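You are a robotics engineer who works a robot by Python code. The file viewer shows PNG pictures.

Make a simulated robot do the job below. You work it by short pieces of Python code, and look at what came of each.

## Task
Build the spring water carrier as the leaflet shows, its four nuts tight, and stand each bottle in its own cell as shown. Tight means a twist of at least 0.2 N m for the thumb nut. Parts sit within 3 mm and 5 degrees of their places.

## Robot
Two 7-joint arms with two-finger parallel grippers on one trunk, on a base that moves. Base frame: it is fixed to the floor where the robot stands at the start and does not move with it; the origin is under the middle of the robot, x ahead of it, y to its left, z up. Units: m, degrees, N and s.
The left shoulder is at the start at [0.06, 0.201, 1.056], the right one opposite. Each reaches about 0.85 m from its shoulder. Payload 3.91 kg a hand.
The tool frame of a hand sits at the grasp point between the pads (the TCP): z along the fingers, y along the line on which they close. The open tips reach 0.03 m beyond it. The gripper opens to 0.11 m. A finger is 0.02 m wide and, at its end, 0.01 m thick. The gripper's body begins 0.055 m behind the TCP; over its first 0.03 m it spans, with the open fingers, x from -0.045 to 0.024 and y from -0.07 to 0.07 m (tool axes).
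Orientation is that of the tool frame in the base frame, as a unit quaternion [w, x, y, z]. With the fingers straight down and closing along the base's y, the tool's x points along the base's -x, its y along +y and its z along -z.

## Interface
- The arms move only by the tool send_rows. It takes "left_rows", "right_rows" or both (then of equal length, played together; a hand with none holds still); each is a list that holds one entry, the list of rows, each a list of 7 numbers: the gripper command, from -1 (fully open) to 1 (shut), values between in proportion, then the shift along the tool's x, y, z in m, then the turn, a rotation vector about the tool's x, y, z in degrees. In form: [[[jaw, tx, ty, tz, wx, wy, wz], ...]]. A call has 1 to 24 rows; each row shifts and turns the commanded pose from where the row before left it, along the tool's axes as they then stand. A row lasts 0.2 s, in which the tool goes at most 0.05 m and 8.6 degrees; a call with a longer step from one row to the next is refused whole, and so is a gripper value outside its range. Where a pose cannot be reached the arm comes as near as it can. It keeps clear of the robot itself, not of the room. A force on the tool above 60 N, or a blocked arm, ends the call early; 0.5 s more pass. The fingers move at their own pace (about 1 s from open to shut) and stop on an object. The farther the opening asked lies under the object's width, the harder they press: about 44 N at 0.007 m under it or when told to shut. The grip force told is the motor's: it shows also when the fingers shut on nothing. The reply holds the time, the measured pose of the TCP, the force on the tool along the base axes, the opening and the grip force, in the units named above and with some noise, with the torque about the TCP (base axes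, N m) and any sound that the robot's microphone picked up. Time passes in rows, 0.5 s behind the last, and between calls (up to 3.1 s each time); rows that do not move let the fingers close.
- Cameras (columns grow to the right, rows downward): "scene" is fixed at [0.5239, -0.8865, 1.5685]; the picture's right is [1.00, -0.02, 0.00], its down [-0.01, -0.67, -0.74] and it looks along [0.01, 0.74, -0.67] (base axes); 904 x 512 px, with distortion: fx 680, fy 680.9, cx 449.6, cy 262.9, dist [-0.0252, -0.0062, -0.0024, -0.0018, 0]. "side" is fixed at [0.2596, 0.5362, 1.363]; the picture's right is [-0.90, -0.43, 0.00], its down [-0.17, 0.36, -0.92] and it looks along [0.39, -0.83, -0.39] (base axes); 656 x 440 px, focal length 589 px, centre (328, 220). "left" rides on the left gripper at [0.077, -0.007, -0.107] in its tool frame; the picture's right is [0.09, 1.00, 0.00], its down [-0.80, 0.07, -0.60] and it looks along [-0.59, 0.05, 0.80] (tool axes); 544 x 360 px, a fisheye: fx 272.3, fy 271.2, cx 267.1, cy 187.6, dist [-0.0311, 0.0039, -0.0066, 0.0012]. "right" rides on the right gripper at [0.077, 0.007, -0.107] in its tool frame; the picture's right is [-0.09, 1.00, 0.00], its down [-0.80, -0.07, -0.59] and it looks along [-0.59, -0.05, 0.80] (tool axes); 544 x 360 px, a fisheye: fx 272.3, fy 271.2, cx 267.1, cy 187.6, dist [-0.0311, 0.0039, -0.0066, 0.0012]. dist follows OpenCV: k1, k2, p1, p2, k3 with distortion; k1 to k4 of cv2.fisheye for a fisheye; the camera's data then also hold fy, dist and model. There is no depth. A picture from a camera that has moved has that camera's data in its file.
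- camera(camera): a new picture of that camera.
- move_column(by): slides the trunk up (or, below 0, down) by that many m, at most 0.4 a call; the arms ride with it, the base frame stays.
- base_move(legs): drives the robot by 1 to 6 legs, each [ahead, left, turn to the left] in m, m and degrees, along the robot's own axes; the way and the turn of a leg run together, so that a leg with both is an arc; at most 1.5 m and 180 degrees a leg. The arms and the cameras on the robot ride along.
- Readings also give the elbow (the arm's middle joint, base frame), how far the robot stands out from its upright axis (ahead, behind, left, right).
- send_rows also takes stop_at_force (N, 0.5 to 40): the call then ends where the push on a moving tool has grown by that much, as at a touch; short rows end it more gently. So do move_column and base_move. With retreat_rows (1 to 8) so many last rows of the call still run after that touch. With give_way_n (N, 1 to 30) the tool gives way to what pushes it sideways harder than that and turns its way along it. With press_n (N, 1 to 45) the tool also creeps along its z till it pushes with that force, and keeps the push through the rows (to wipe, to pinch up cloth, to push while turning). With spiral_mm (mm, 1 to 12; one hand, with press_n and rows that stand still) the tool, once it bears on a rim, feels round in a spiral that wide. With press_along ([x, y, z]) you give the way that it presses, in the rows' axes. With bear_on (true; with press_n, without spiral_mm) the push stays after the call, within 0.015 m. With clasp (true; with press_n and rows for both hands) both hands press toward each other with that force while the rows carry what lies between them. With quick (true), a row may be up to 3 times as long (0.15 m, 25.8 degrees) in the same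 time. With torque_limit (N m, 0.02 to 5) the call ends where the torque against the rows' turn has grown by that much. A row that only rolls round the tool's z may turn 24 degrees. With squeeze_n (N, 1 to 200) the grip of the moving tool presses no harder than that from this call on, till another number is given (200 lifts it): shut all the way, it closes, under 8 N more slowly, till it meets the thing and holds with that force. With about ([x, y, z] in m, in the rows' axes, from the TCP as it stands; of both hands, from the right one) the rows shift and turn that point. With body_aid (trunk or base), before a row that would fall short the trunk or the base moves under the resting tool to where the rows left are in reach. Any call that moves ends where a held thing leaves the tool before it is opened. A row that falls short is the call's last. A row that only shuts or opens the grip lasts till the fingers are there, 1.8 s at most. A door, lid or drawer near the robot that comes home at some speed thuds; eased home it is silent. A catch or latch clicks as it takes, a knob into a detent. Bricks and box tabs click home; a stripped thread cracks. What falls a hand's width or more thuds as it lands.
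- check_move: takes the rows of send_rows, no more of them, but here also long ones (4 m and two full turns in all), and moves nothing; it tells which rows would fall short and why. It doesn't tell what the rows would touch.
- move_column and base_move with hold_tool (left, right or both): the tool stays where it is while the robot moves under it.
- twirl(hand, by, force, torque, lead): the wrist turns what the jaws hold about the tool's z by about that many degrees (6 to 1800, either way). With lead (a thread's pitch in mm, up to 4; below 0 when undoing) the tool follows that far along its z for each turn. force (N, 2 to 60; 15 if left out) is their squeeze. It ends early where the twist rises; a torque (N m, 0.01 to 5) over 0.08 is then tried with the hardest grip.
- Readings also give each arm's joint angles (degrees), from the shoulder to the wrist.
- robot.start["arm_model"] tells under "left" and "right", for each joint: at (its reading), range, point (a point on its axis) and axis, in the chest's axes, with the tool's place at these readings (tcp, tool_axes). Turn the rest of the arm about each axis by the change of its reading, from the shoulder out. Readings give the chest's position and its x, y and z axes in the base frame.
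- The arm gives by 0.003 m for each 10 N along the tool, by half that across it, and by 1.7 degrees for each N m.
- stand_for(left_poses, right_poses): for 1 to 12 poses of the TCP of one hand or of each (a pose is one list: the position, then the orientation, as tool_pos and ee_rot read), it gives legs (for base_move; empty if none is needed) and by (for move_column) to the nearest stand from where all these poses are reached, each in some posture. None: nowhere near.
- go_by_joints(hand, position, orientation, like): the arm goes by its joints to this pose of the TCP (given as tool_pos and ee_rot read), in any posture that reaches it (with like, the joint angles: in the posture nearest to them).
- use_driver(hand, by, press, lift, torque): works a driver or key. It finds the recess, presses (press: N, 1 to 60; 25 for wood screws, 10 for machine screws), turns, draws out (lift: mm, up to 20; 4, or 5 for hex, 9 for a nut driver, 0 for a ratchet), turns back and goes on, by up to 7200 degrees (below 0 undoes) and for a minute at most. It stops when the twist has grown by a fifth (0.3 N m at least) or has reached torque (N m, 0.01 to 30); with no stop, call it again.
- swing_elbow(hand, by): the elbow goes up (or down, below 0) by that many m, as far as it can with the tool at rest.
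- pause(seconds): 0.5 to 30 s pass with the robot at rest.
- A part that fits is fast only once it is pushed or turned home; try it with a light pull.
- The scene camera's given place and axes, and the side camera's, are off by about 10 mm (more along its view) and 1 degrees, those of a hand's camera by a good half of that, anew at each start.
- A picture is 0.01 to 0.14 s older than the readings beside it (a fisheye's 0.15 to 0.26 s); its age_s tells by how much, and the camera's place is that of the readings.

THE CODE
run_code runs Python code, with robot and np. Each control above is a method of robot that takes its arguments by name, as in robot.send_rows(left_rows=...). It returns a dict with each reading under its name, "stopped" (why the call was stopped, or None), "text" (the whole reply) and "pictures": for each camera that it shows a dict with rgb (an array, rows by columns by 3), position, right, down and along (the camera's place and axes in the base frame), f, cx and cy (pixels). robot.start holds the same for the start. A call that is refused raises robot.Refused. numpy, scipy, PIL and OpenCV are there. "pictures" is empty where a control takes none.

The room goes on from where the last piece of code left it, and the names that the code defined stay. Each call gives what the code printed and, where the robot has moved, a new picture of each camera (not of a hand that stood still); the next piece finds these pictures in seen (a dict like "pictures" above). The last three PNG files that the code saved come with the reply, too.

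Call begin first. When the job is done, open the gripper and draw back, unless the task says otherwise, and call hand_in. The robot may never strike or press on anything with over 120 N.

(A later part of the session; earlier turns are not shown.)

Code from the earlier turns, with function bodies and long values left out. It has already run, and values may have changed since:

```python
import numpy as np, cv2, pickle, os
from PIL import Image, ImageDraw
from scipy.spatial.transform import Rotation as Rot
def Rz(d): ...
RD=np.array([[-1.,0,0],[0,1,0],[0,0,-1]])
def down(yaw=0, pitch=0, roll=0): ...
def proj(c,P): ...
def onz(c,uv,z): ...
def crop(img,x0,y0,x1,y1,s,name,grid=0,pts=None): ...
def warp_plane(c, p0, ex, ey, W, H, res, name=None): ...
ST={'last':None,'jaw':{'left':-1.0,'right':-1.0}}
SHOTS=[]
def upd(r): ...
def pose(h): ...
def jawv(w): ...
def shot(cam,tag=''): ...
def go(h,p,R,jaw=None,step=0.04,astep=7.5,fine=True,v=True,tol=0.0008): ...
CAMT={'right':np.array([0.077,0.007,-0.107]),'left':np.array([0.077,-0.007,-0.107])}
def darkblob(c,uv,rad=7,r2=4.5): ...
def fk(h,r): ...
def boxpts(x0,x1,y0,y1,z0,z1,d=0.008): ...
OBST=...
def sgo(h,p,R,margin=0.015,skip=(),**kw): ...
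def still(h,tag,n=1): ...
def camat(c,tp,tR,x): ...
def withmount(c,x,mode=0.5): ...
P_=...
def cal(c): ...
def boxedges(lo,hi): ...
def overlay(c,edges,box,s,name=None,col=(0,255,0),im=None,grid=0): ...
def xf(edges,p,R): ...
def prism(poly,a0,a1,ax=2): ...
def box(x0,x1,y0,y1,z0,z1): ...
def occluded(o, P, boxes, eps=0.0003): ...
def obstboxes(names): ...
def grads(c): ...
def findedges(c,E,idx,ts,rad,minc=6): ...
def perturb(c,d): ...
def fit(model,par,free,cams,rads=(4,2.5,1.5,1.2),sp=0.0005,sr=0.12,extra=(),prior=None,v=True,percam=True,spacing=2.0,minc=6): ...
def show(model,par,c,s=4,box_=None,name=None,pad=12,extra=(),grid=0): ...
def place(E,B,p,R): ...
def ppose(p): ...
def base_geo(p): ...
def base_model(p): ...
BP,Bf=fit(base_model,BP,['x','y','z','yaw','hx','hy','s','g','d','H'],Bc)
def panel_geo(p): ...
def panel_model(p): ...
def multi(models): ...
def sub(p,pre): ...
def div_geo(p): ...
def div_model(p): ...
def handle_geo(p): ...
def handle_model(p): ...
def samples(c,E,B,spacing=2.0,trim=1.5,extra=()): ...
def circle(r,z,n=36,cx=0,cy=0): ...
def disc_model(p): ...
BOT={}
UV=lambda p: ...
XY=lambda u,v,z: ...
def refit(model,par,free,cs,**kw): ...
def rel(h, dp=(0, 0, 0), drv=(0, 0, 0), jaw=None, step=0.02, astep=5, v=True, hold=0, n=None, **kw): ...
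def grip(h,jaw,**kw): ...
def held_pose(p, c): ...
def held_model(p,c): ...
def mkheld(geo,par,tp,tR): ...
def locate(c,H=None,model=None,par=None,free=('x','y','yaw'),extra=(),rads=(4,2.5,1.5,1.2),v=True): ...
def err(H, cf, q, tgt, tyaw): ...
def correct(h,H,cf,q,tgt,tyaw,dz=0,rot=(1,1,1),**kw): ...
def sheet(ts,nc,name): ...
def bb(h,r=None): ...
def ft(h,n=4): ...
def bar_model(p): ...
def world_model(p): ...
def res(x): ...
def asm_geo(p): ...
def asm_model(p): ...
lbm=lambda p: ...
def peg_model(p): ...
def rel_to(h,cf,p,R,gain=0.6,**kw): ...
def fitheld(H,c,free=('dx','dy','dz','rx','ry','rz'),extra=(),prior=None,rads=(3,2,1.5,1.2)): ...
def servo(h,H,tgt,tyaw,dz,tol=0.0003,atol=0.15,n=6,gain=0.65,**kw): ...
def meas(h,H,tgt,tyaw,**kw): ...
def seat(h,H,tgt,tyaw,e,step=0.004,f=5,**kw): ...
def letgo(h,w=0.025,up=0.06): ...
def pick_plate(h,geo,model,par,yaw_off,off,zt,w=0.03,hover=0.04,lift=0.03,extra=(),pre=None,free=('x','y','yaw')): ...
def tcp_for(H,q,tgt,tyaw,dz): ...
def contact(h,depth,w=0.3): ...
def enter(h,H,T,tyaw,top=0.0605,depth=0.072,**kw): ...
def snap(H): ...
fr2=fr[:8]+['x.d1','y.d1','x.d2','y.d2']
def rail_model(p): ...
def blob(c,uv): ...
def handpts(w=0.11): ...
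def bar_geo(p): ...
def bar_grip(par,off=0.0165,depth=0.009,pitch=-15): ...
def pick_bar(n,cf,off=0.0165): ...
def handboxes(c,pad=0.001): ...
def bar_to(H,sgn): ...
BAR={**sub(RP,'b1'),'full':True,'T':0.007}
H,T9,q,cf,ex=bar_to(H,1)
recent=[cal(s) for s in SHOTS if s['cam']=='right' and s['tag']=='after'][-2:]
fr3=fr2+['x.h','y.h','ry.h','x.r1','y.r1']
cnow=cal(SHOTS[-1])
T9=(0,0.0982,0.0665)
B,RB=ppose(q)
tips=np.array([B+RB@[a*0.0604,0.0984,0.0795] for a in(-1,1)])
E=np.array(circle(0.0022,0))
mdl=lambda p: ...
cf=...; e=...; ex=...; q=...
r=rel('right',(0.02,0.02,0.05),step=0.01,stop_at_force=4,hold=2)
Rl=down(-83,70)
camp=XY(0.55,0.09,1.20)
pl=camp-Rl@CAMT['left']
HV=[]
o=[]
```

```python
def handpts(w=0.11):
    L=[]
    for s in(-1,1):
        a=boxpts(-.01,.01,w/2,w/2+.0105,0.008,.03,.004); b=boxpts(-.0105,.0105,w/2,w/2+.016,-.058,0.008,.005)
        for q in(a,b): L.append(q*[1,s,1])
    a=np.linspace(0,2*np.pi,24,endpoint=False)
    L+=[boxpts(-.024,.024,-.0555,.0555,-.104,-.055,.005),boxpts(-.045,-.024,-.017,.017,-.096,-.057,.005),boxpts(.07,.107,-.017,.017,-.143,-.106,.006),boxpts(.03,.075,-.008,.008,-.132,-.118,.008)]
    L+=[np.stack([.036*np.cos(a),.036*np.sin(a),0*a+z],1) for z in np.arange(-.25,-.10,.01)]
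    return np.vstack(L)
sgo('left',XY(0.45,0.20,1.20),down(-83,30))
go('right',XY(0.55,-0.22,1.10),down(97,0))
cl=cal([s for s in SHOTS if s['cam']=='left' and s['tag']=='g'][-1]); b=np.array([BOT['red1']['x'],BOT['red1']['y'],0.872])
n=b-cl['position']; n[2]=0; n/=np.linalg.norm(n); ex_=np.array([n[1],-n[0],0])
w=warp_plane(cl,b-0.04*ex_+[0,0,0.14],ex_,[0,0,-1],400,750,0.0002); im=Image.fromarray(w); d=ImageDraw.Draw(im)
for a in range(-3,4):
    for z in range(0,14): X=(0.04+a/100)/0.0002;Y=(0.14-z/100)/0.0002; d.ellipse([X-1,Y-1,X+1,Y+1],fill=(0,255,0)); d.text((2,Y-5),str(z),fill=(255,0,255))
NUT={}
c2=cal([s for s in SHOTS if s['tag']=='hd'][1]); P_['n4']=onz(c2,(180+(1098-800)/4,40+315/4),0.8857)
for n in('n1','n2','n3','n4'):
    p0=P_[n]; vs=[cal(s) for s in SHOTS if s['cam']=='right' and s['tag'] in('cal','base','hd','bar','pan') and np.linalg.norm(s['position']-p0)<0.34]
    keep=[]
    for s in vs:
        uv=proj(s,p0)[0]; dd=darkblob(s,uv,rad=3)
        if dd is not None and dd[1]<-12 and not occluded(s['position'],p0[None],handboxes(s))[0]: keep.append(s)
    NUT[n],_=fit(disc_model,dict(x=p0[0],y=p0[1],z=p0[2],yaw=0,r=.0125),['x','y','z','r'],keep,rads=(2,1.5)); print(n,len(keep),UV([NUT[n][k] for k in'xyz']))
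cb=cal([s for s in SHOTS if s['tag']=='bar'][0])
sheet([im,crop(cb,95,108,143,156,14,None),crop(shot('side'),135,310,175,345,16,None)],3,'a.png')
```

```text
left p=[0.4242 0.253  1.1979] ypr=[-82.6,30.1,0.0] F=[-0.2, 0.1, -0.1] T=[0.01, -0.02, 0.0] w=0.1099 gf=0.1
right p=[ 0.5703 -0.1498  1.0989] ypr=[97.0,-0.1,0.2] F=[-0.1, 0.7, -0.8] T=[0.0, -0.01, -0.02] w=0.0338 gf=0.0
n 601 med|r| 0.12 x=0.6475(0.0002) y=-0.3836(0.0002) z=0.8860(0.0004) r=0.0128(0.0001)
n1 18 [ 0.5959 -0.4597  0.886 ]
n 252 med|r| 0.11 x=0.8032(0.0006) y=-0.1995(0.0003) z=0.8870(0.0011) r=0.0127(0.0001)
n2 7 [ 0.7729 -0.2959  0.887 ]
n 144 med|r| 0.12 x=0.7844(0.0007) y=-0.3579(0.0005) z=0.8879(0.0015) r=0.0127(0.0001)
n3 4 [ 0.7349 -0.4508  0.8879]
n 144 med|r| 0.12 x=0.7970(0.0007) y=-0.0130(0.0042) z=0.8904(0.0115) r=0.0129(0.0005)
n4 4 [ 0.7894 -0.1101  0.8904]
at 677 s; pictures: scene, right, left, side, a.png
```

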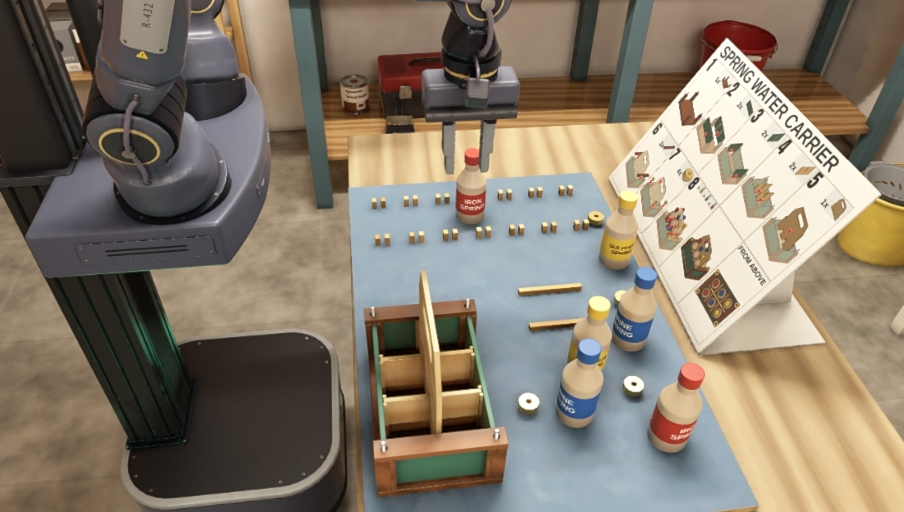

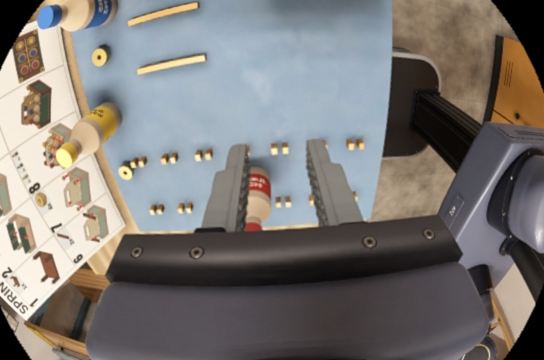

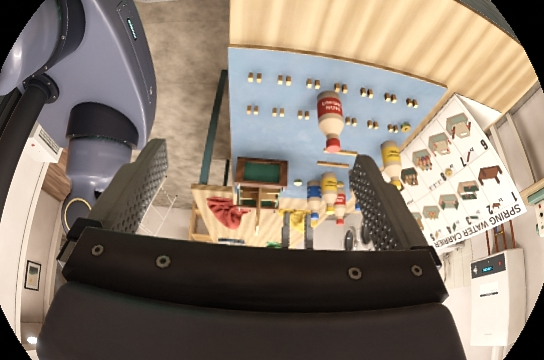

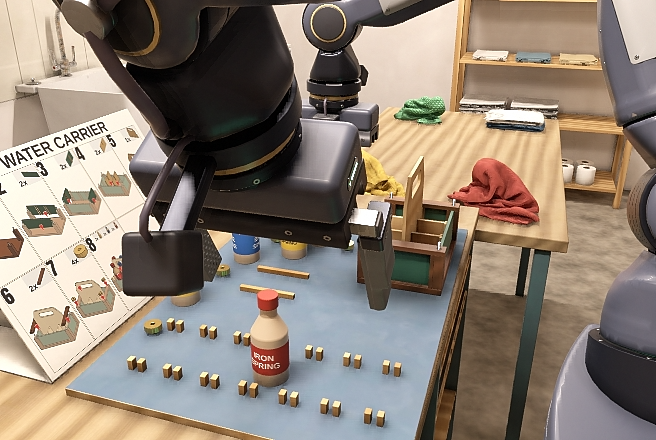

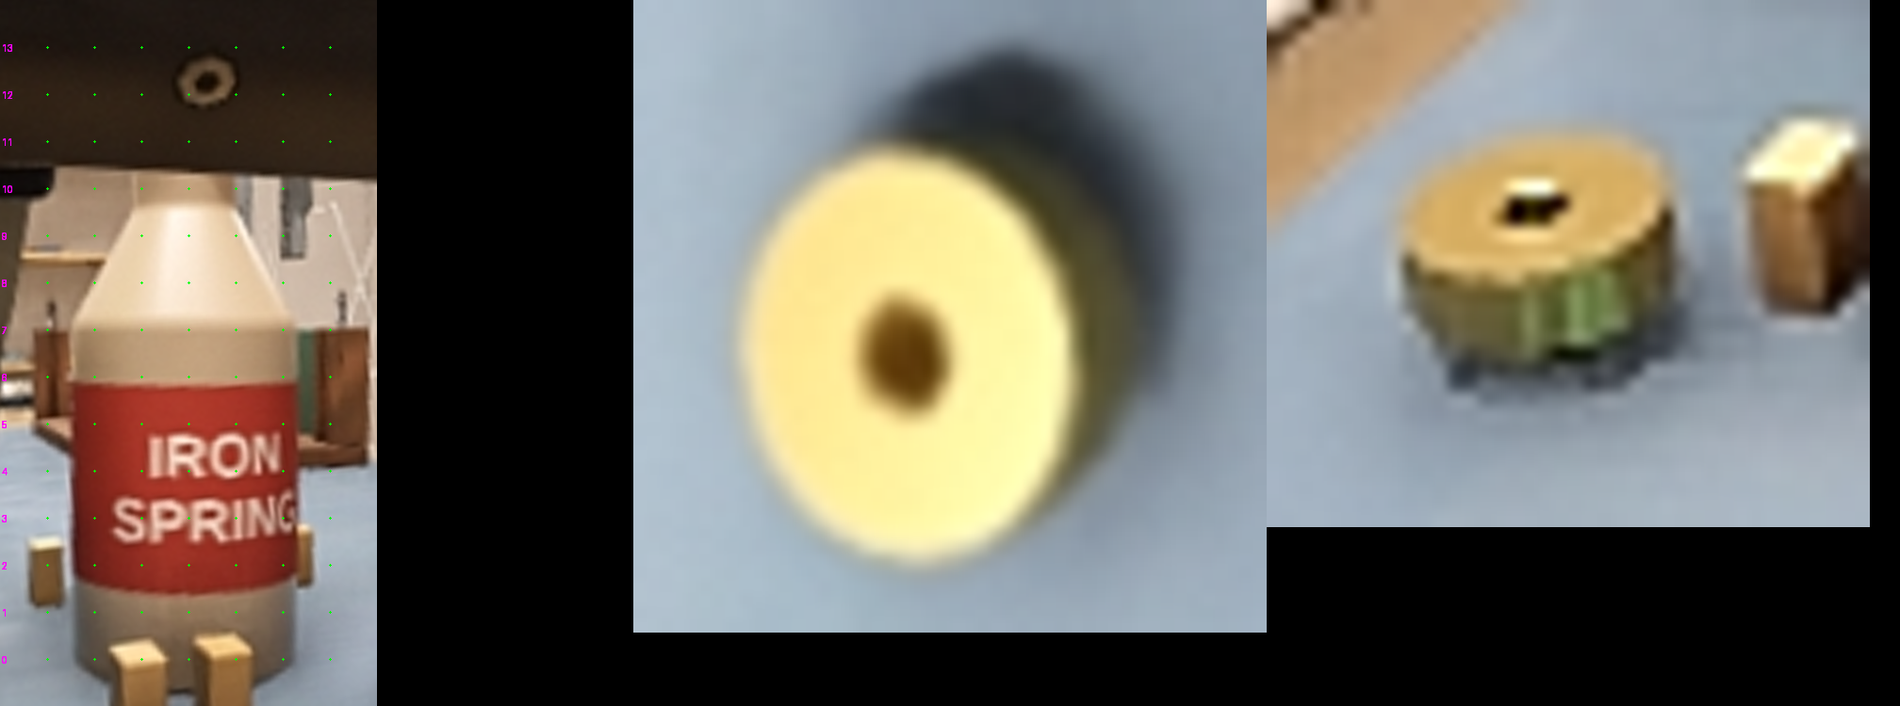

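```python
for n in BOT:
    for s in('','s','c'): OBST.pop(n+s,None)
BPOS={n:np.array([BOT[n]['x'],BOT[n]['y'],0.872]) for n in BOT}
for k in('leaf1','leaf2'): OBST.pop(k)
LEAF=(XY(0.85,0,0.858),Rz(6.4)@np.array([-0.866,0,0.5]))
for i in range(7):
    for sv in(-1,1): OBST['peg%d%d'%(i,sv)]=(*XY(0.4366+0.054*i,-0.0746+sv*0.048,0)[:2],7,0.0115,0.005,0.888)
OBST['base']=(BP['x'],BP['y'],7,.071,.109,.952)
for k in('h1','h2','h3'): OBST.pop(k)
for i,z in enumerate(np.linspace(1.0086,1.0545,7)): OBST['h%d'%i]=(*(np.array([BP['x'],BP['y'],0])+XY(0,0.001,0))[:2],7,0.0035,0.0852-0.0255*max(0,i-0.5)/6,z)
_zs=np.arange(0,0.1241,0.002); _rs=np.interp(_zs,[0,.071,.098,.1059,.106,.124],[.0238,.0238,.0105,.0105,.013,.013])
def clearance(P,skip=()):
    best=(9,None)
    for k,(cx,cy,yw,hx,hy,top) in OBST.items():
        if k in skip: continue
        Q=(P-[cx,cy,0])@Rz(yw); d=np.stack([abs(Q[:,0])-hx,abs(Q[:,1])-hy,Q[:,2]-top],1)
        dd=np.linalg.norm(np.maximum(d,0),axis=1)+np.minimum(d.max(1),0)
        if dd.min()<best[0]: best=(round(float(dd.min()),4),k)
    for k,b in BPOS.items():
        if k in skip: continue
        r=np.hypot(P[:,0]-b[0],P[:,1]-b[1]); z=P[:,2]-b[2]; m=(r<0.08)&(z<0.18)
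        if not m.any(): continue
        dd=np.hypot(np.maximum(r[m,None]-_rs,0),z[m,None]-_zs).min()
        if dd<0.0011: dd=-0.001
        if dd<best[0]: best=(round(float(dd),4),k)
    U=UV(P); m=(U[:,1]>-0.42)&(U[:,1]<0.05)&(U[:,2]<1.15)
    if m.any():
        dd=((P[m]-LEAF[0])@LEAF[1]).min()
        if dd<best[0]: best=(round(float(dd),4),'leaflet')
    return best
NZ=0.886; ZN=0.9055   # tcp height for a nut on the mat
HPt=handpts(0.038)
for n in('n1','n2','n3','n4'):
    p=np.array([NUT[n]['x'],NUT[n]['y'],ZN]); o=[]
    for y in range(-173,187,10):
        cs=[clearance(p+[0,0,dz]+HPt@down(y).T,skip=('mat',)) for dz in(0,0.02,0.04)]; o.append((min(cs),y))
    print(n,sorted(o,reverse=True)[:10])
print(ST['last']['robot x, y, heading'])
```

```text
n1 [((0.0124, 'base'), -173), ((0.0113, 'base'), 177), ((0.0113, 'base'), -163), ((0.011, 'base'), 167), ((0.009, 'base'), 157), ((0.0085, 'base'), 147), ((0.0083, 'blue2'), -153), ((0.0069, 'blue2'), 137), ((0.0031, 'blue2'), -43), ((0.0027, 'blue2'), 37)]
n2 [((0.0168, 'bars'), 117), ((0.0166, 'blue1'), 57), ((0.0155, 'blue1'), 107), ((0.0155, 'blue1'), 97), ((0.0155, 'blue1'), 87), ((0.0155, 'blue1'), 77), ((0.0155, 'blue1'), 67), ((0.0137, 'blue1'), 47), ((0.0129, 'blue1'), -133), ((0.0121, 'blue1'), 127)]
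n3 [((0.0129, 'red2'), -63), ((0.0123, 'blue2'), -33), ((0.0113, 'red2'), -23), ((0.0109, 'red2'), -53), ((0.0103, 'yel1'), 107), ((0.0103, 'yel1'), -73), ((0.009, 'blue2'), -43), ((0.0066, 'yel1'), 147), ((0.0058, 'yel1'), 117), ((0.0057, 'yel1'), 157)]
n4 [((0.0161, 'yel2'), 37), ((0.0161, 'yel2'), -143), ((0.0157, 'peg6-1'), 47), ((0.0157, 'peg6-1'), -133), ((0.0149, 'peg6-1'), 27), ((0.0149, 'peg6-1'), -153), ((0.0121, 'peg6-1'), 57), ((0.0121, 'peg6-1'), -123), ((0.0112, 'peg6-1'), 17), ((0.0112, 'peg6-1'), -163)]
[0.0679, 0.0663, 6.9]
at 677 s; pictures: none, as the robot has not moved
```

```python
sgo('left',XY(0.42,0.33,1.20),down(-83,10))
go('right',XY(0.55,-0.22,1.12),down(7,0))
r=upd(robot.base_move(legs=[[0,-0.15,0]])); print(UV([*r['robot x, y, heading'][:2],0]),r['robot x, y, heading'][2],r['stopped'])
SV=[]
for p,y in ((XY(0.52,-0.33,1.095),7),(XY(0.50,-0.36,1.095),-83),(XY(0.52,-0.56,1.095),7),(XY(0.50,-0.55,1.095),97)):
    if sgo('right',p,down(y,0),margin=0.008,jaw=jawv(0.038)): SV.append(cal(still('right','studs')))
fr4=fr3+['x.r2','y.r2','z.r1','z.r2']
for k in fr4: BP.setdefault(k,0)
q,cfs=fit(asm_model,dict(BP),['x','y','yaw']+fr4,SV,rads=(2.5,2,1.5,1.2),prior={k:0.0007 for k in fr4 if k!='ry.h'})
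BP.update({k:q[k] for k in fr4+['x','y','yaw']})
B,RB=ppose(BP); ts=[]
for cf in cfs:
    for a,b in((-1,1),(1,1),(-1,-1),(1,-1)):
        t=B+RB@[a*0.0604,b*0.0984,0.0795]; uv=proj(cf,t)[0]; E=np.array(circle(0.002,0,16))+t
        ok=20<uv[0]<520 and 16<uv[1]<225
        ts.append(show(lambda p:(E,[]),{},cf,10,(uv[0]-15,uv[1]-15,uv[0]+15,uv[1]+15)) if ok else Image.new('RGB',(300,300)))
sheet(ts,4,'a.png')
```

```text
left p=[0.3771 0.3783 1.2015] ypr=[-83.3,9.9,0.1] F=[-0.4, -0.1, -0.4] T=[0.0, -0.04, 0.02] w=0.1099 gf=0.1
right p=[ 0.5739 -0.1527  1.1225] ypr=[7.3,-0.1,0.2] F=[0.2, 0.3, 0.6] T=[0.0, -0.03, 0.01] w=0.0338 gf=0.2
[ 0.0793 -0.0936  0.    ] 7.1 None
right p=[ 0.557  -0.2631  1.0958] ypr=[7.0,-0.1,0.0] F=[0.4, 0.5, 0.1] T=[0.0, 0.01, -0.02] w=0.0382 gf=0.1
right p=[ 0.5401 -0.2966  1.0945] ypr=[-83.0,0.2,0.1] F=[-0.7, 0.5, 0.5] T=[0.01, 0.02, 0.0] w=0.0382 gf=0.0
right p=[ 0.5845 -0.4922  1.0937] ypr=[6.8,-0.1,0.0] F=[-0.2, -0.1, 0.4] T=[0.0, 0.04, 0.03] w=0.0382 gf=0.1
right p=[ 0.563  -0.4862  1.0954] ypr=[97.4,0.3,-0.3] F=[-0.1, -0.4, -1.0] T=[-0.03, -0.01, 0.0] w=0.0382 gf=0.1
n 3950 med|r| 0.20 x=0.5250(0.0003) y=-0.3881(0.0003) yaw=7.12(0.06) x.w1=0.0007(0.0001) y.w1=0.0002(0.0004) x.w2=0.0001(0.0001) y.w2=0.0000(0.0002) x.e1=0.0001(0.0002) y.e1=0.0001(0.0002) x.e2=0.0003(0.0003) y.e2=-0.0001(0.0002) x.d1=-0.0002(0.0004) y.d1=0.0004(0.0001) x.d2=-0.0003(0.0004) y.d2=0.0009(0.0001) x.h=-0.0004(0.0002) y.h=0.0012(0.0002) ry.h=0.06(0.07) x.r1=0.0002(0.0002) y.r1=0.0003(0.0001) x.r2=-0.0004(0.0002) y.r2=-0.0003(0.0002) z.r1=0.0004(0.0003) z.r2=0.0007(0.0003)
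at 697 s; pictures: scene, right, left, side, a.png
```

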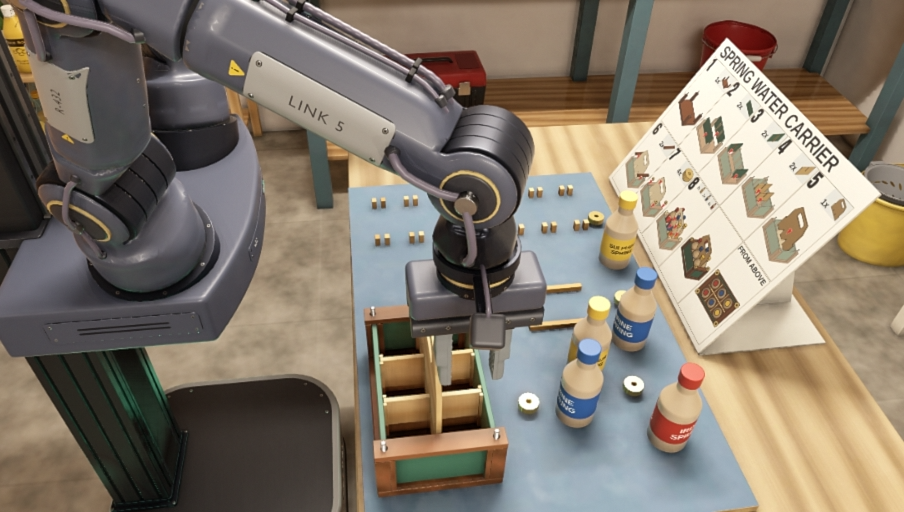

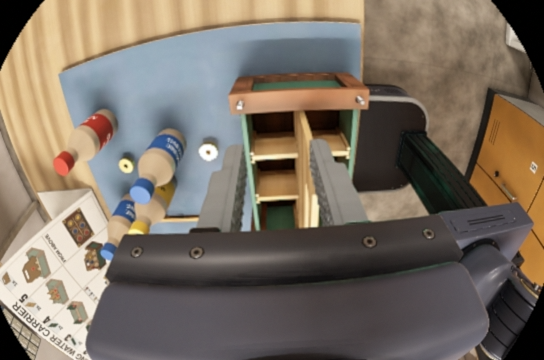

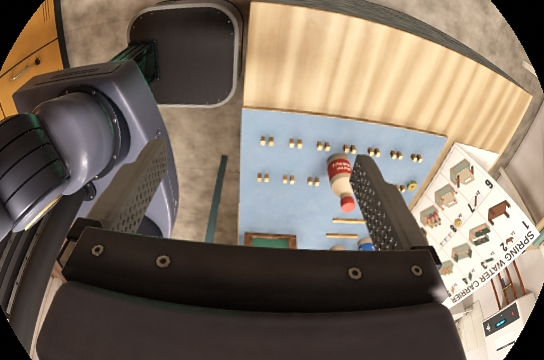

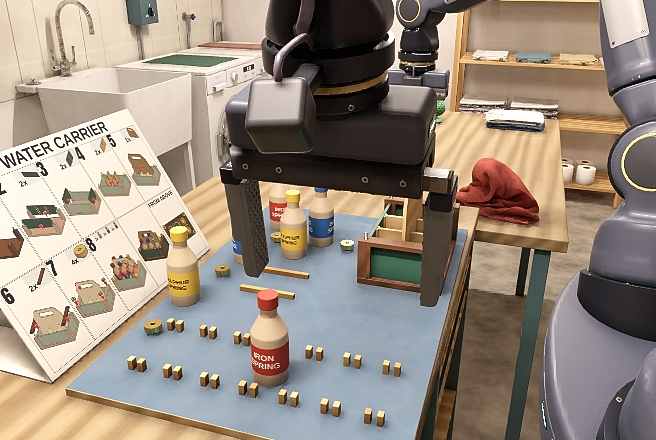

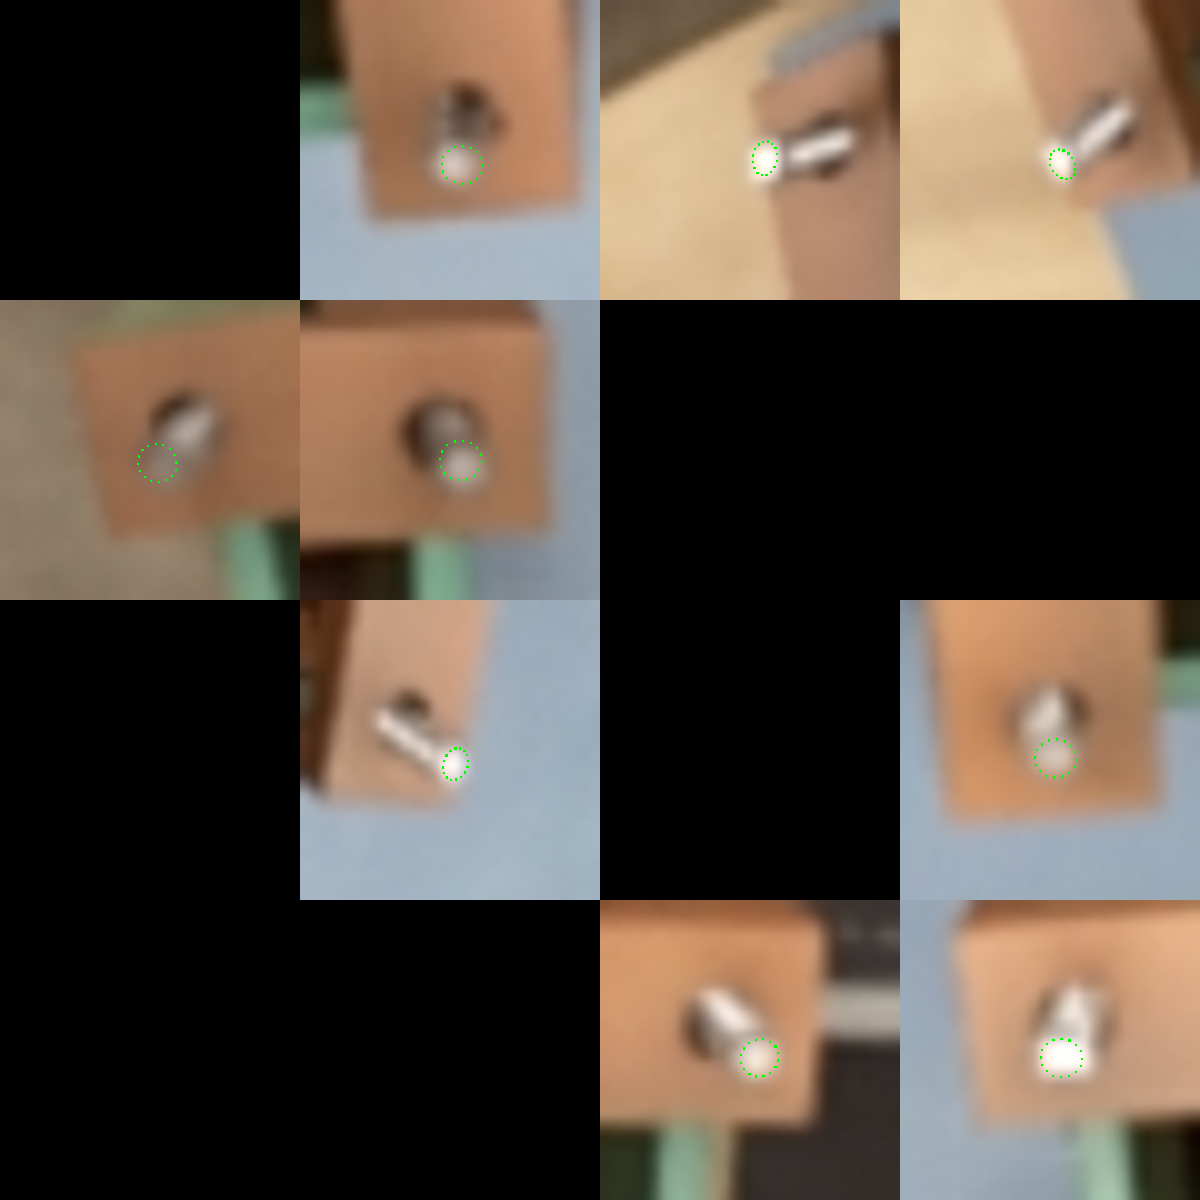

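```python
def turn_to(h,p,yaw,pitch=0,zsafe=None):
    # turn in steps through the middle of the wrist's range
    p0,R0=pose(h); y0=Rot.from_matrix(R0@RD.T).as_euler('ZYX',degrees=True)[0]
    j7=ST['last'][h+'_joint angles'][6]
    if y0>140 and yaw_state[h]<-100: y0-=360
    n=int(np.ceil(abs(yaw-y0)/100)); 
    for i in range(1,n+1):
        pi=p0+(np.asarray(p)-p0)*i/n
        assert sgo(h,pi,down(y0+(yaw-y0)*i/n,pitch),fine=(i==n),v=(i==n))
    if n==0: assert sgo(h,p,down(yaw,pitch))
    yaw_state[h]=yaw
yaw_state={'right':97,'left':-83}
def nut_geo(p): return circle(p['r'],0,48)+circle(p['hr'],0,12),[box(-.009,.009,-.009,.009,-.014,-0.0005)]
def nut_model(p): return place(*nut_geo(p),*ppose(p))
def nut_in_tool(c,N,zp=0.0006):
    N,_=fit(nut_model,N,['x','y','z'],[c],rads=(3,2,1.5,1.2),percam=False,prior={'z':zp},v=False)
    return N,c['eR'].T@(ppose(N)[0]-c['ep'])
def pick_nut(n,yaw,pitch=0,h='right',zt=0.906):
    N=dict(x=NUT[n]['x'],y=NUT[n]['y'],z=0.886,yaw=0,r=0.01275,hr=0.003); R=down(yaw,pitch)
    p=np.array([N['x'],N['y'],0.886])-R[:,2]*(zt-0.886)
    p0,R0=pose(h); turn_to(h,[p[0],p[1],1.10],yaw,pitch)
    assert sgo(h,p+[0,0,0.035],R,margin=0.005,jaw=jawv(0.038),step=0.02,skip=('mat',))
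    c=cal(still(h,'nut')); N,t=nut_in_tool(c,N); print('   nut in tool',t)
    r=rel_to(h,c,ppose(N)[0]*[1,1,0]+[0,0,0.886]-R[:,2]*(zt-0.886),R,step=0.006,stop_at_force=3,hold=2); assert not r['stopped']
    for i in range(4):
        c=cal(still(h,'nut')); N['z']=0.886; N,t=nut_in_tool(c,N); print('   nut in tool',t)
        if abs(t[0])<0.0004 and abs(t[1])<0.001: break
        if i<3: rel(h,UV(c['eR']@[t[0]*0.7,t[1]*0.7,0]),hold=2,v=False)
    grip(h,1.0,squeeze_n=20)
    r=rel(h,(0,0,0.03),step=0.006,stop_at_force=8,hold=2); assert not r['stopped']
    c=cal(still(h,'nut')); P=c['ep']+c['eR']@(t*[1,0,1]); N.update(x=P[0],y=P[1],z=P[2]); N,t=nut_in_tool(c,N); print('   held',t)
    Hn={'_geo':nut_geo,'r':N['r'],'hr':N['hr'],'_t':t,'_R':RD.copy(),'dx':0,'dy':0,'dz':0,'rx':0,'ry':0,'rz':0}
    return Hn,c,N
H,c,N=pick_nut('n1',-173)
show(nut_model,N,c,10,(235,115,320,200),'a.png')
```

```text
right p=[ 0.6462 -0.3827  1.1018] ypr=[-173.2,0.0,0.2] F=[0.2, -0.3, 0.3] T=[0.0, -0.02, 0.02] w=0.0382 gf=0.0
right p=[ 0.648  -0.3839  0.9385] ypr=[-173.0,0.1,-0.2] F=[0.2, 0.1, -0.9] T=[-0.01, 0.02, -0.02] w=0.0382 gf=0.0
   nut in tool [-0.0006  0.0005  0.0538]
   move [ -0.7  -0.2 -33.8] [-0.23 -0.11  0.04]
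right uvz=[ 0.5953 -0.4596  0.9061] ypr=[-173.0,0.1,-0.2] Fuvz=[-0.3, 0.1, 0.2] T=[-0.01, 0.0, -0.01] w=0.0382 gf=0.0
   nut in tool [0.0003 0.0003 0.0202]
right uvz=[ 0.5951 -0.4593  0.9064] ypr=[-172.4,0.1,-0.2] Fuvz=[-0.0, -0.3, 0.2] T=[0.02, 0.03, 0.0] w=0.0249 gf=17.0
right uvz=[ 0.5963 -0.4603  0.937 ] ypr=[-172.4,0.1,-0.2] Fuvz=[0.5, -0.1, -0.1] T=[-0.02, -0.01, 0.02] w=0.0249 gf=16.7
   held [0.0006 0.0002 0.0202]
at 716 s; pictures: scene, right, side, a.png
```

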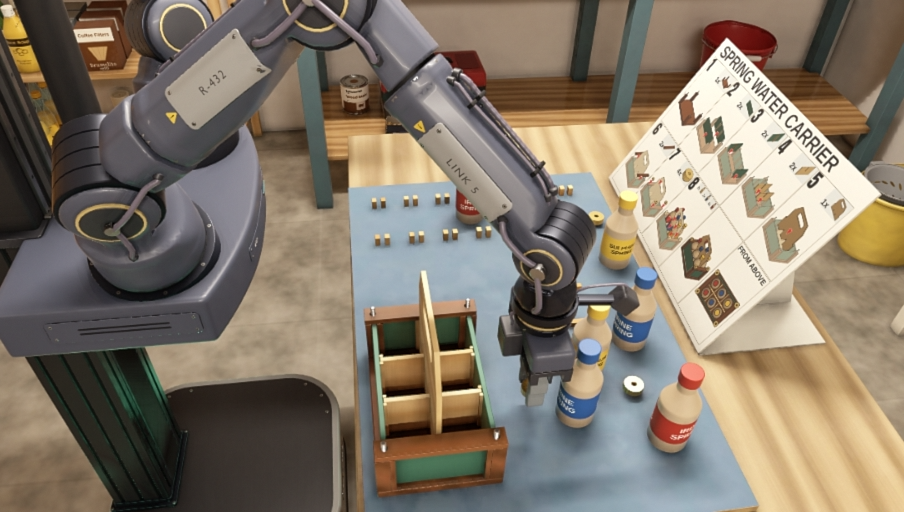

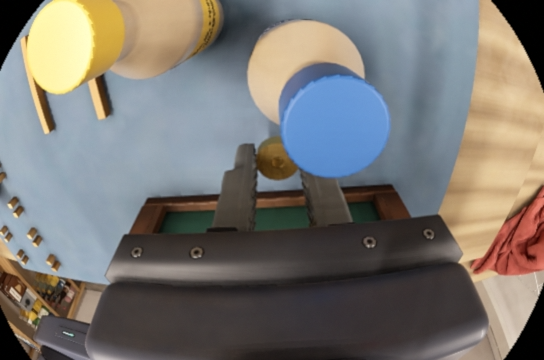

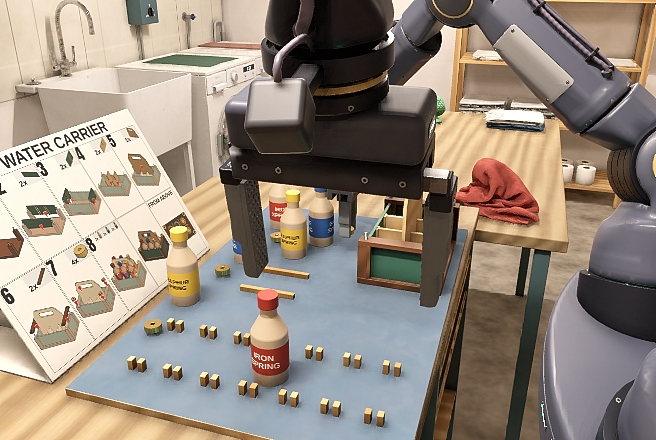

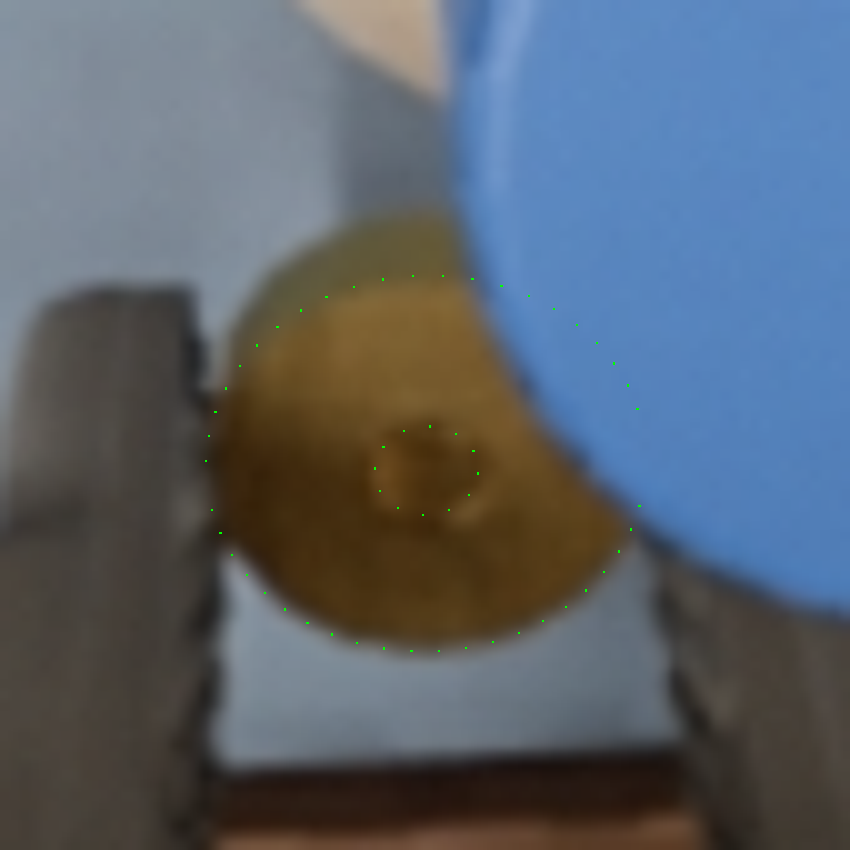

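```python
def nut_to(H,a,b,yaw,h='right'):
    T=(a*0.0604,b*0.0984,0.0935); B,RB=ppose(BP); s=B+RB@np.array(T)
    p0,R0=pose(h); r=rel(h,(0,0,1.11-p0[2]),step=0.02,v=False)
    turn_to(h,[s[0],s[1],1.11],yaw)
    assert sgo(h,s+[0,0,0.0202+0.03],down(yaw),margin=0.004,step=0.015)
    c=cal(still(h,'nut')); P=c['ep']+c['eR']@H['_t']; N=dict(x=P[0],y=P[1],z=P[2],yaw=0,r=H['r'],hr=H['hr']); N,t=nut_in_tool(c,N,0.0003); print('   held',t)
    H={**H,'_t':t*[0.7,0,1]}
    q,cf,ex,e=servo(h,H,T,yaw-7.1,0.003,tol=0.0003,atol=1.5,n=6)
    return H,T,q,cf,ex
H,TN,q,cf,ex=nut_to(H,1,-1,60)
sheet([show(asm_model,q,cf,3,(130,0,430,250),extra=ex),show(held_model,H,cf,8,(235,115,320,200))],2,'a.png')
print(ST['last']['text'])
```

```text
right p=[ 0.5972 -0.4775  1.1112] ypr=[59.6,0.1,0.1] F=[0.0, -0.1, 0.1] T=[0.01, 0.0, -0.01] w=0.0244 gf=21.0
right p=[ 0.5983 -0.4785  1.0269] ypr=[60.1,0.3,-0.2] F=[0.2, -0.8, 0.0] T=[0.02, -0.01, 0.02] w=0.0244 gf=20.4
   held [0.0004 0.0003 0.0201]
err mm [ 1.38 -1.53 29.45] deg [ 0.12 -0.27  0.16]
err mm [ 0.62 -0.7   4.29] deg [ 0.03 -0.25  0.19]
err mm [-0.03 -0.23  2.44] deg [ 0.04 -0.26  0.18]
time: 733.0
left_tool_pos: [0.3959, 0.2288, 1.2014]
left_ee_rot: [0.065, 0.662, 0.744, -0.057]
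left_ft_force: [-0.6, 1.2, 0.0]
left_mean force: [0.12, -0.26, 0.21]
left_ft_torque: [0.03, 0.0, -0.03]
left_gripper_width: 0.1099
left_finger_force: 0.1
left_joint angles: [32.0, -5.0, 28.5, 103.7, -7.9, 80.1, -92.6]
left_elbow: [0.0857, 0.224, 1.4601]
right_tool_pos: [0.5957, -0.4782, 0.9999]
right_ee_rot: [0.002, -0.5, 0.866, -0.002]
right_ft_force: [0.1, 0.3, -0.6]
right_mean force: [-0.02, -0.15, -0.16]
right_ft_torque: [0.03, -0.03, -0.02]
right_gripper_width: 0.0244
right_finger_force: 20.8
right_joint angles: [22.5, 30.5, -9.0, 86.3, -15.5, 54.0, -75.0]
right_elbow: [0.3468, -0.4132, 1.387]
trunk travel left (down, up): [-0.581, 0.009]
robot x, y, heading: [0.09, -0.0831, 7.1]
stands out: [0.516, 0.287, 0.393, 0.541]
chest position: [0.0882, -0.0795, 1.1375]
chest axes: [[0.9925, 0.1219, -0.0015], [-0.1219, 0.9925, 0.0004], [0.0015, -0.0002, 1.0]]
at 733 s; pictures: scene, right, side, a.png
```

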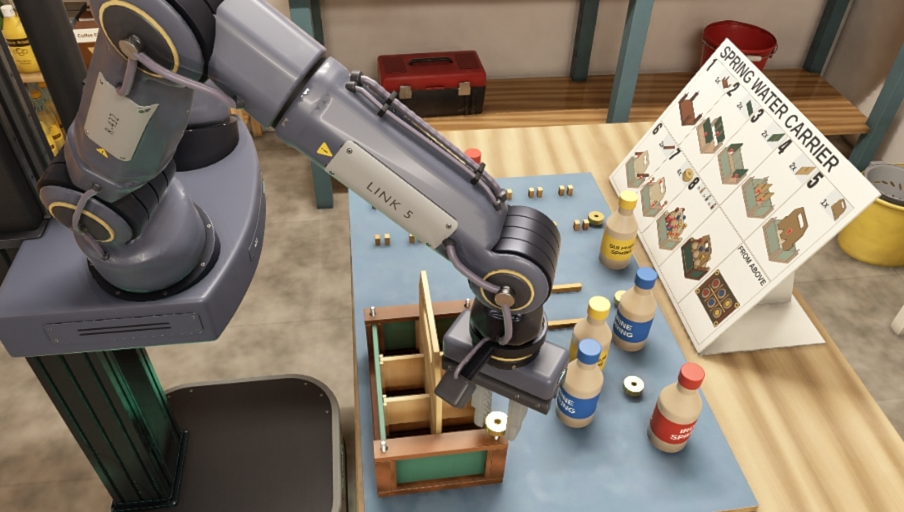

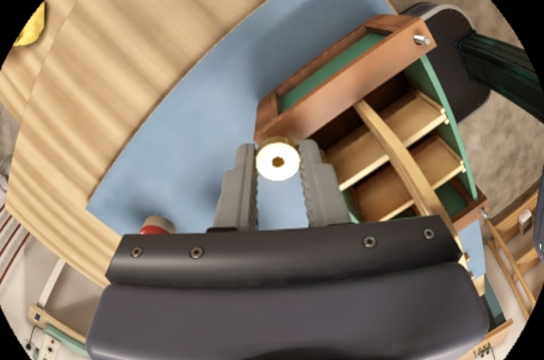

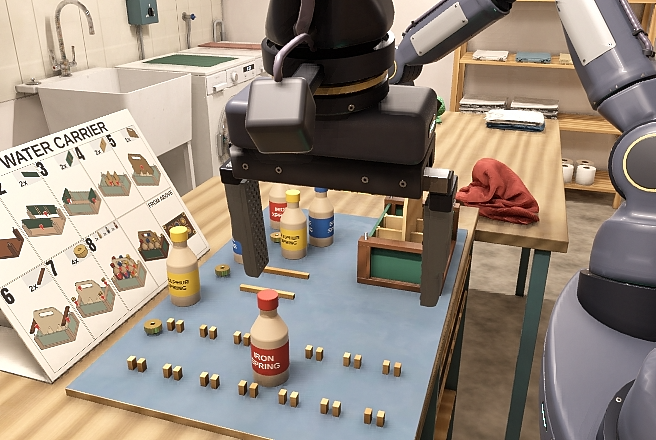

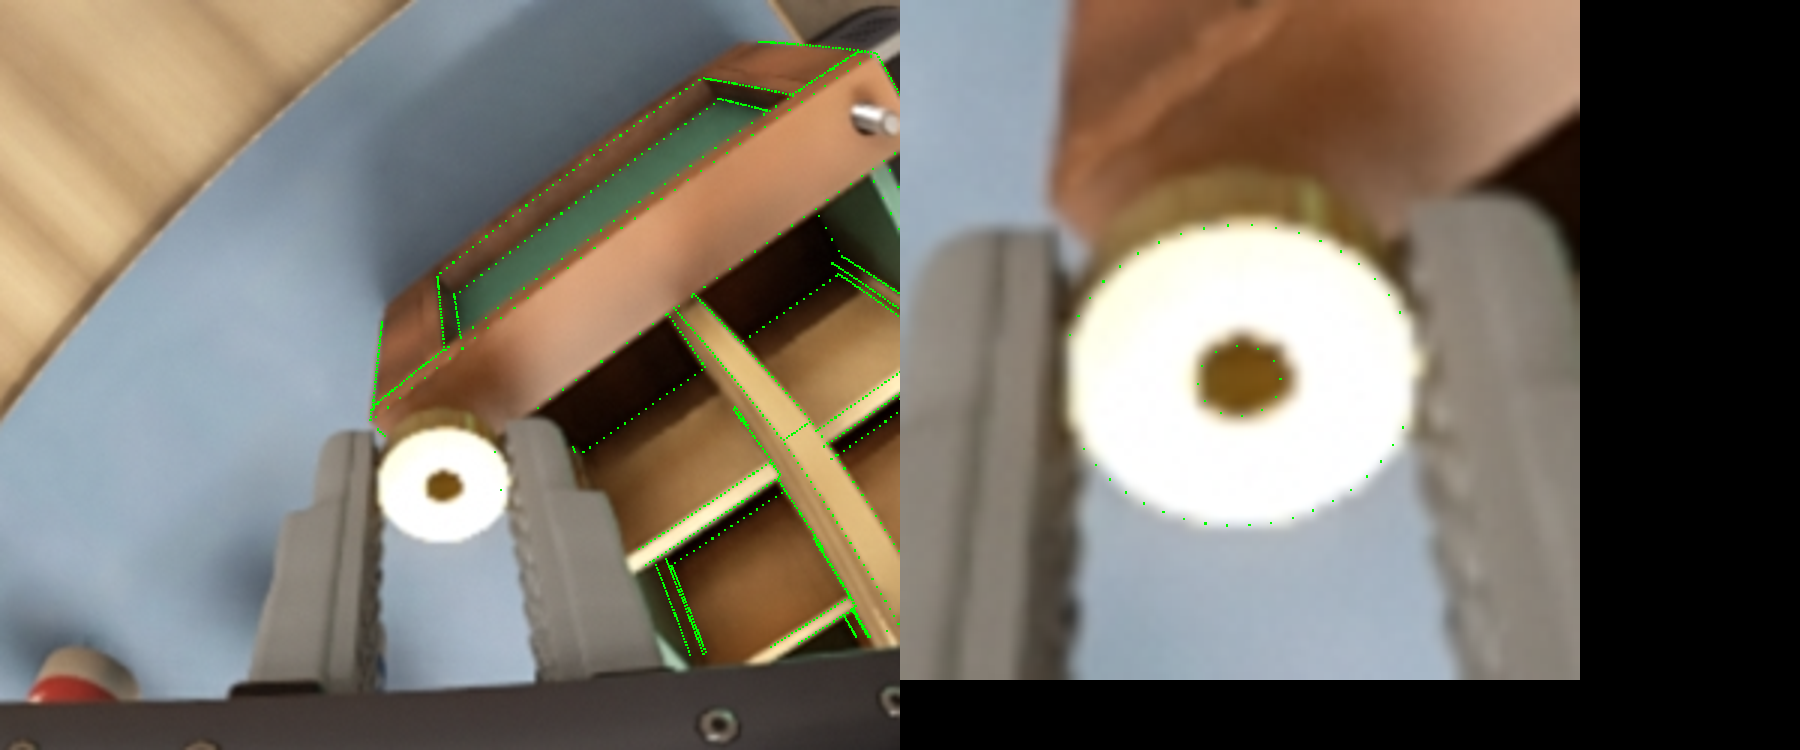

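```python
r=rel('right',(0,0,-0.010),step=0.001,stop_at_force=3,hold=2)
q,cf,ex,e=meas('right',H,TN,60-7.1)
ft('right',2)
```

```text
right uvz=[ 0.5345 -0.5471  0.9911] ypr=[60.0,0.1,-0.3] Fuvz=[0.6, -1.4, -1.5] T=[-0.02, 0.03, -0.02] w=0.0243 gf=20.3 STOP:stopped in row 13 (right hand): the force on the tool changed by as much as was asked; the commanded pose now 
err mm [ 0.28 -0.31 -7.38] deg [ 0.06 -0.2   0.19]
F [ 1.87  0.29 -0.73] T [ 0.054  0.074 -0.045] z 0.9911
at 738 s; pictures: scene, right, side
```

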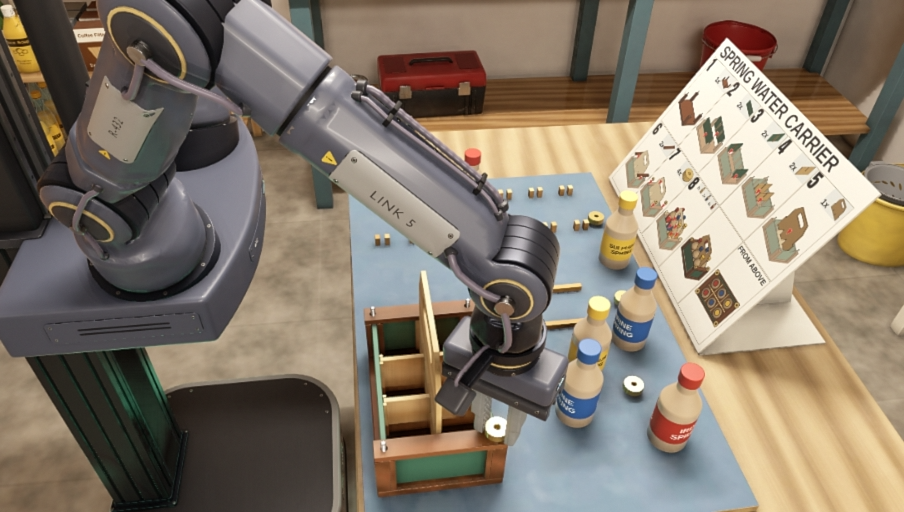

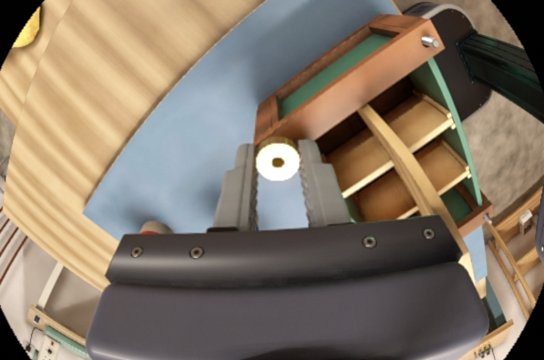

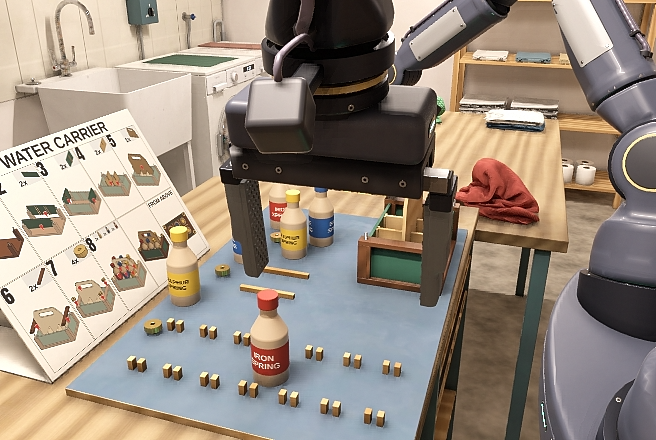

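```python
def nut_state(T,h='right',zguess=None,pic=None):
    c=cal(still(h,'ns')); B,RB=ppose(BP)
    q,(cf,)=fit(asm_model,BP,['x','y','yaw'],[c],rads=(4,2.5,1.5,1.2),v=False,extra=[(np.array([-.015,-.015,0.066]),np.array([.015,.015,0.095]),B+RB@[T[0],T[1],0],np.eye(3))])
    B,RB=ppose(q); P=B+RB@[T[0],T[1],zguess]
    N,_=fit(nut_model,dict(x=P[0],y=P[1],z=P[2],yaw=0,r=0.01275,hr=0.003),['x','y','z'],[cf],rads=(3,2,1.5,1.2),percam=False,prior={'x':.0004,'y':.0004,'z':.003},v=False)
    n=RB.T@(ppose(N)[0]-B); t=RB.T@(cf['ep']-B)
    print('nut top z %.4f dxy %s | tcp-stud %s mm, tcp over nut top %.4f | carrier uv %s yaw %.2f'%(n[2],((n[:2]-T[:2])*1000).round(1),((t[:2]-T[:2])*1000).round(1),t[2]-n[2],UV(B)[:2],q['yaw']))
    if pic: sheet([show(asm_model,q,cf,3,(130,0,430,250)),show(nut_model,N,cf,8,(235,115,320,200))],2,pic)
    return n[2],t,q,cf
rel('right',(0.0003,0,-0.0008),hold=2); ft('right',2)
z,t,q,cf=nut_state(TN,zguess=0.086)
r=upd(robot.twirl(hand='right',by=360,force=15,torque=0.08,lead=1.0)); ST['jaw']['right']=jawv(r['right_gripper_width']); print(r['text'])
z,t,q,cf=nut_state(TN,zguess=0.085,pic='a.png')
```

```text
right uvz=[ 0.5344 -0.5472  0.9911] ypr=[60.0,0.1,-0.2] Fuvz=[1.0, -1.4, -0.5] T=[-0.02, 0.08, -0.05] w=0.0243 gf=20.0
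F [ 0.46 -2.   -0.21] T [-0.023  0.058 -0.005] z 0.9911
nut top z 0.0864 dxy [-0.  -0.2] | tcp-stud [ 0.4 -0.1] mm, tcp over nut top 0.0199 | carrier uv [ 0.4736 -0.4479] yaw 6.98
time: 758.1
left_tool_pos: [0.3956, 0.2298, 1.2023]
left_ee_rot: [0.065, 0.662, 0.744, -0.057]
left_ft_force: [-0.5, 0.8, -0.8]
left_mean force: [0.09, -0.15, -0.05]
left_ft_torque: [0.03, -0.01, 0.03]
left_gripper_width: 0.1099
left_finger_force: 0.1
left_joint angles: [32.0, -5.0, 28.5, 103.7, -7.9, 80.1, -92.6]
left_elbow: [0.0857, 0.224, 1.4601]
right_tool_pos: [0.5975, -0.4777, 0.9904]
right_ee_rot: [0.002, 0.866, 0.499, 0.001]
right_ft_force: [-0.5, -0.2, -0.1]
right_mean force: [0.1, 0.07, -0.35]
right_ft_torque: [-0.02, 0.0, -0.01]
right_gripper_width: 0.0384
right_finger_force: 0.2
right_joint angles: [-2.1, 39.6, -48.2, 86.6, 15.5, 52.4, 83.3]
right_elbow: [0.3962, -0.3296, 1.3848]
trunk travel left (down, up): [-0.581, 0.009]
robot x, y, heading: [0.09, -0.0831, 7.1]
stands out: [0.535, 0.287, 0.393, 0.511]
chest position: [0.0887, -0.0798, 1.137]
chest axes: [[0.9925, 0.1219, -0.0016], [-0.1219, 0.9925, 0.0002], [0.0016, 0.0, 1.0]]
fingers rolled: 360.0
strokes: 3
nut top z 0.0864 dxy [-0.3 -0.1] | tcp-stud [-0.7  0.3] mm, tcp over nut top 0.0199 | carrier uv [ 0.4737 -0.4491] yaw 7.56
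at 759 s; pictures: scene, right, side, a.png
```

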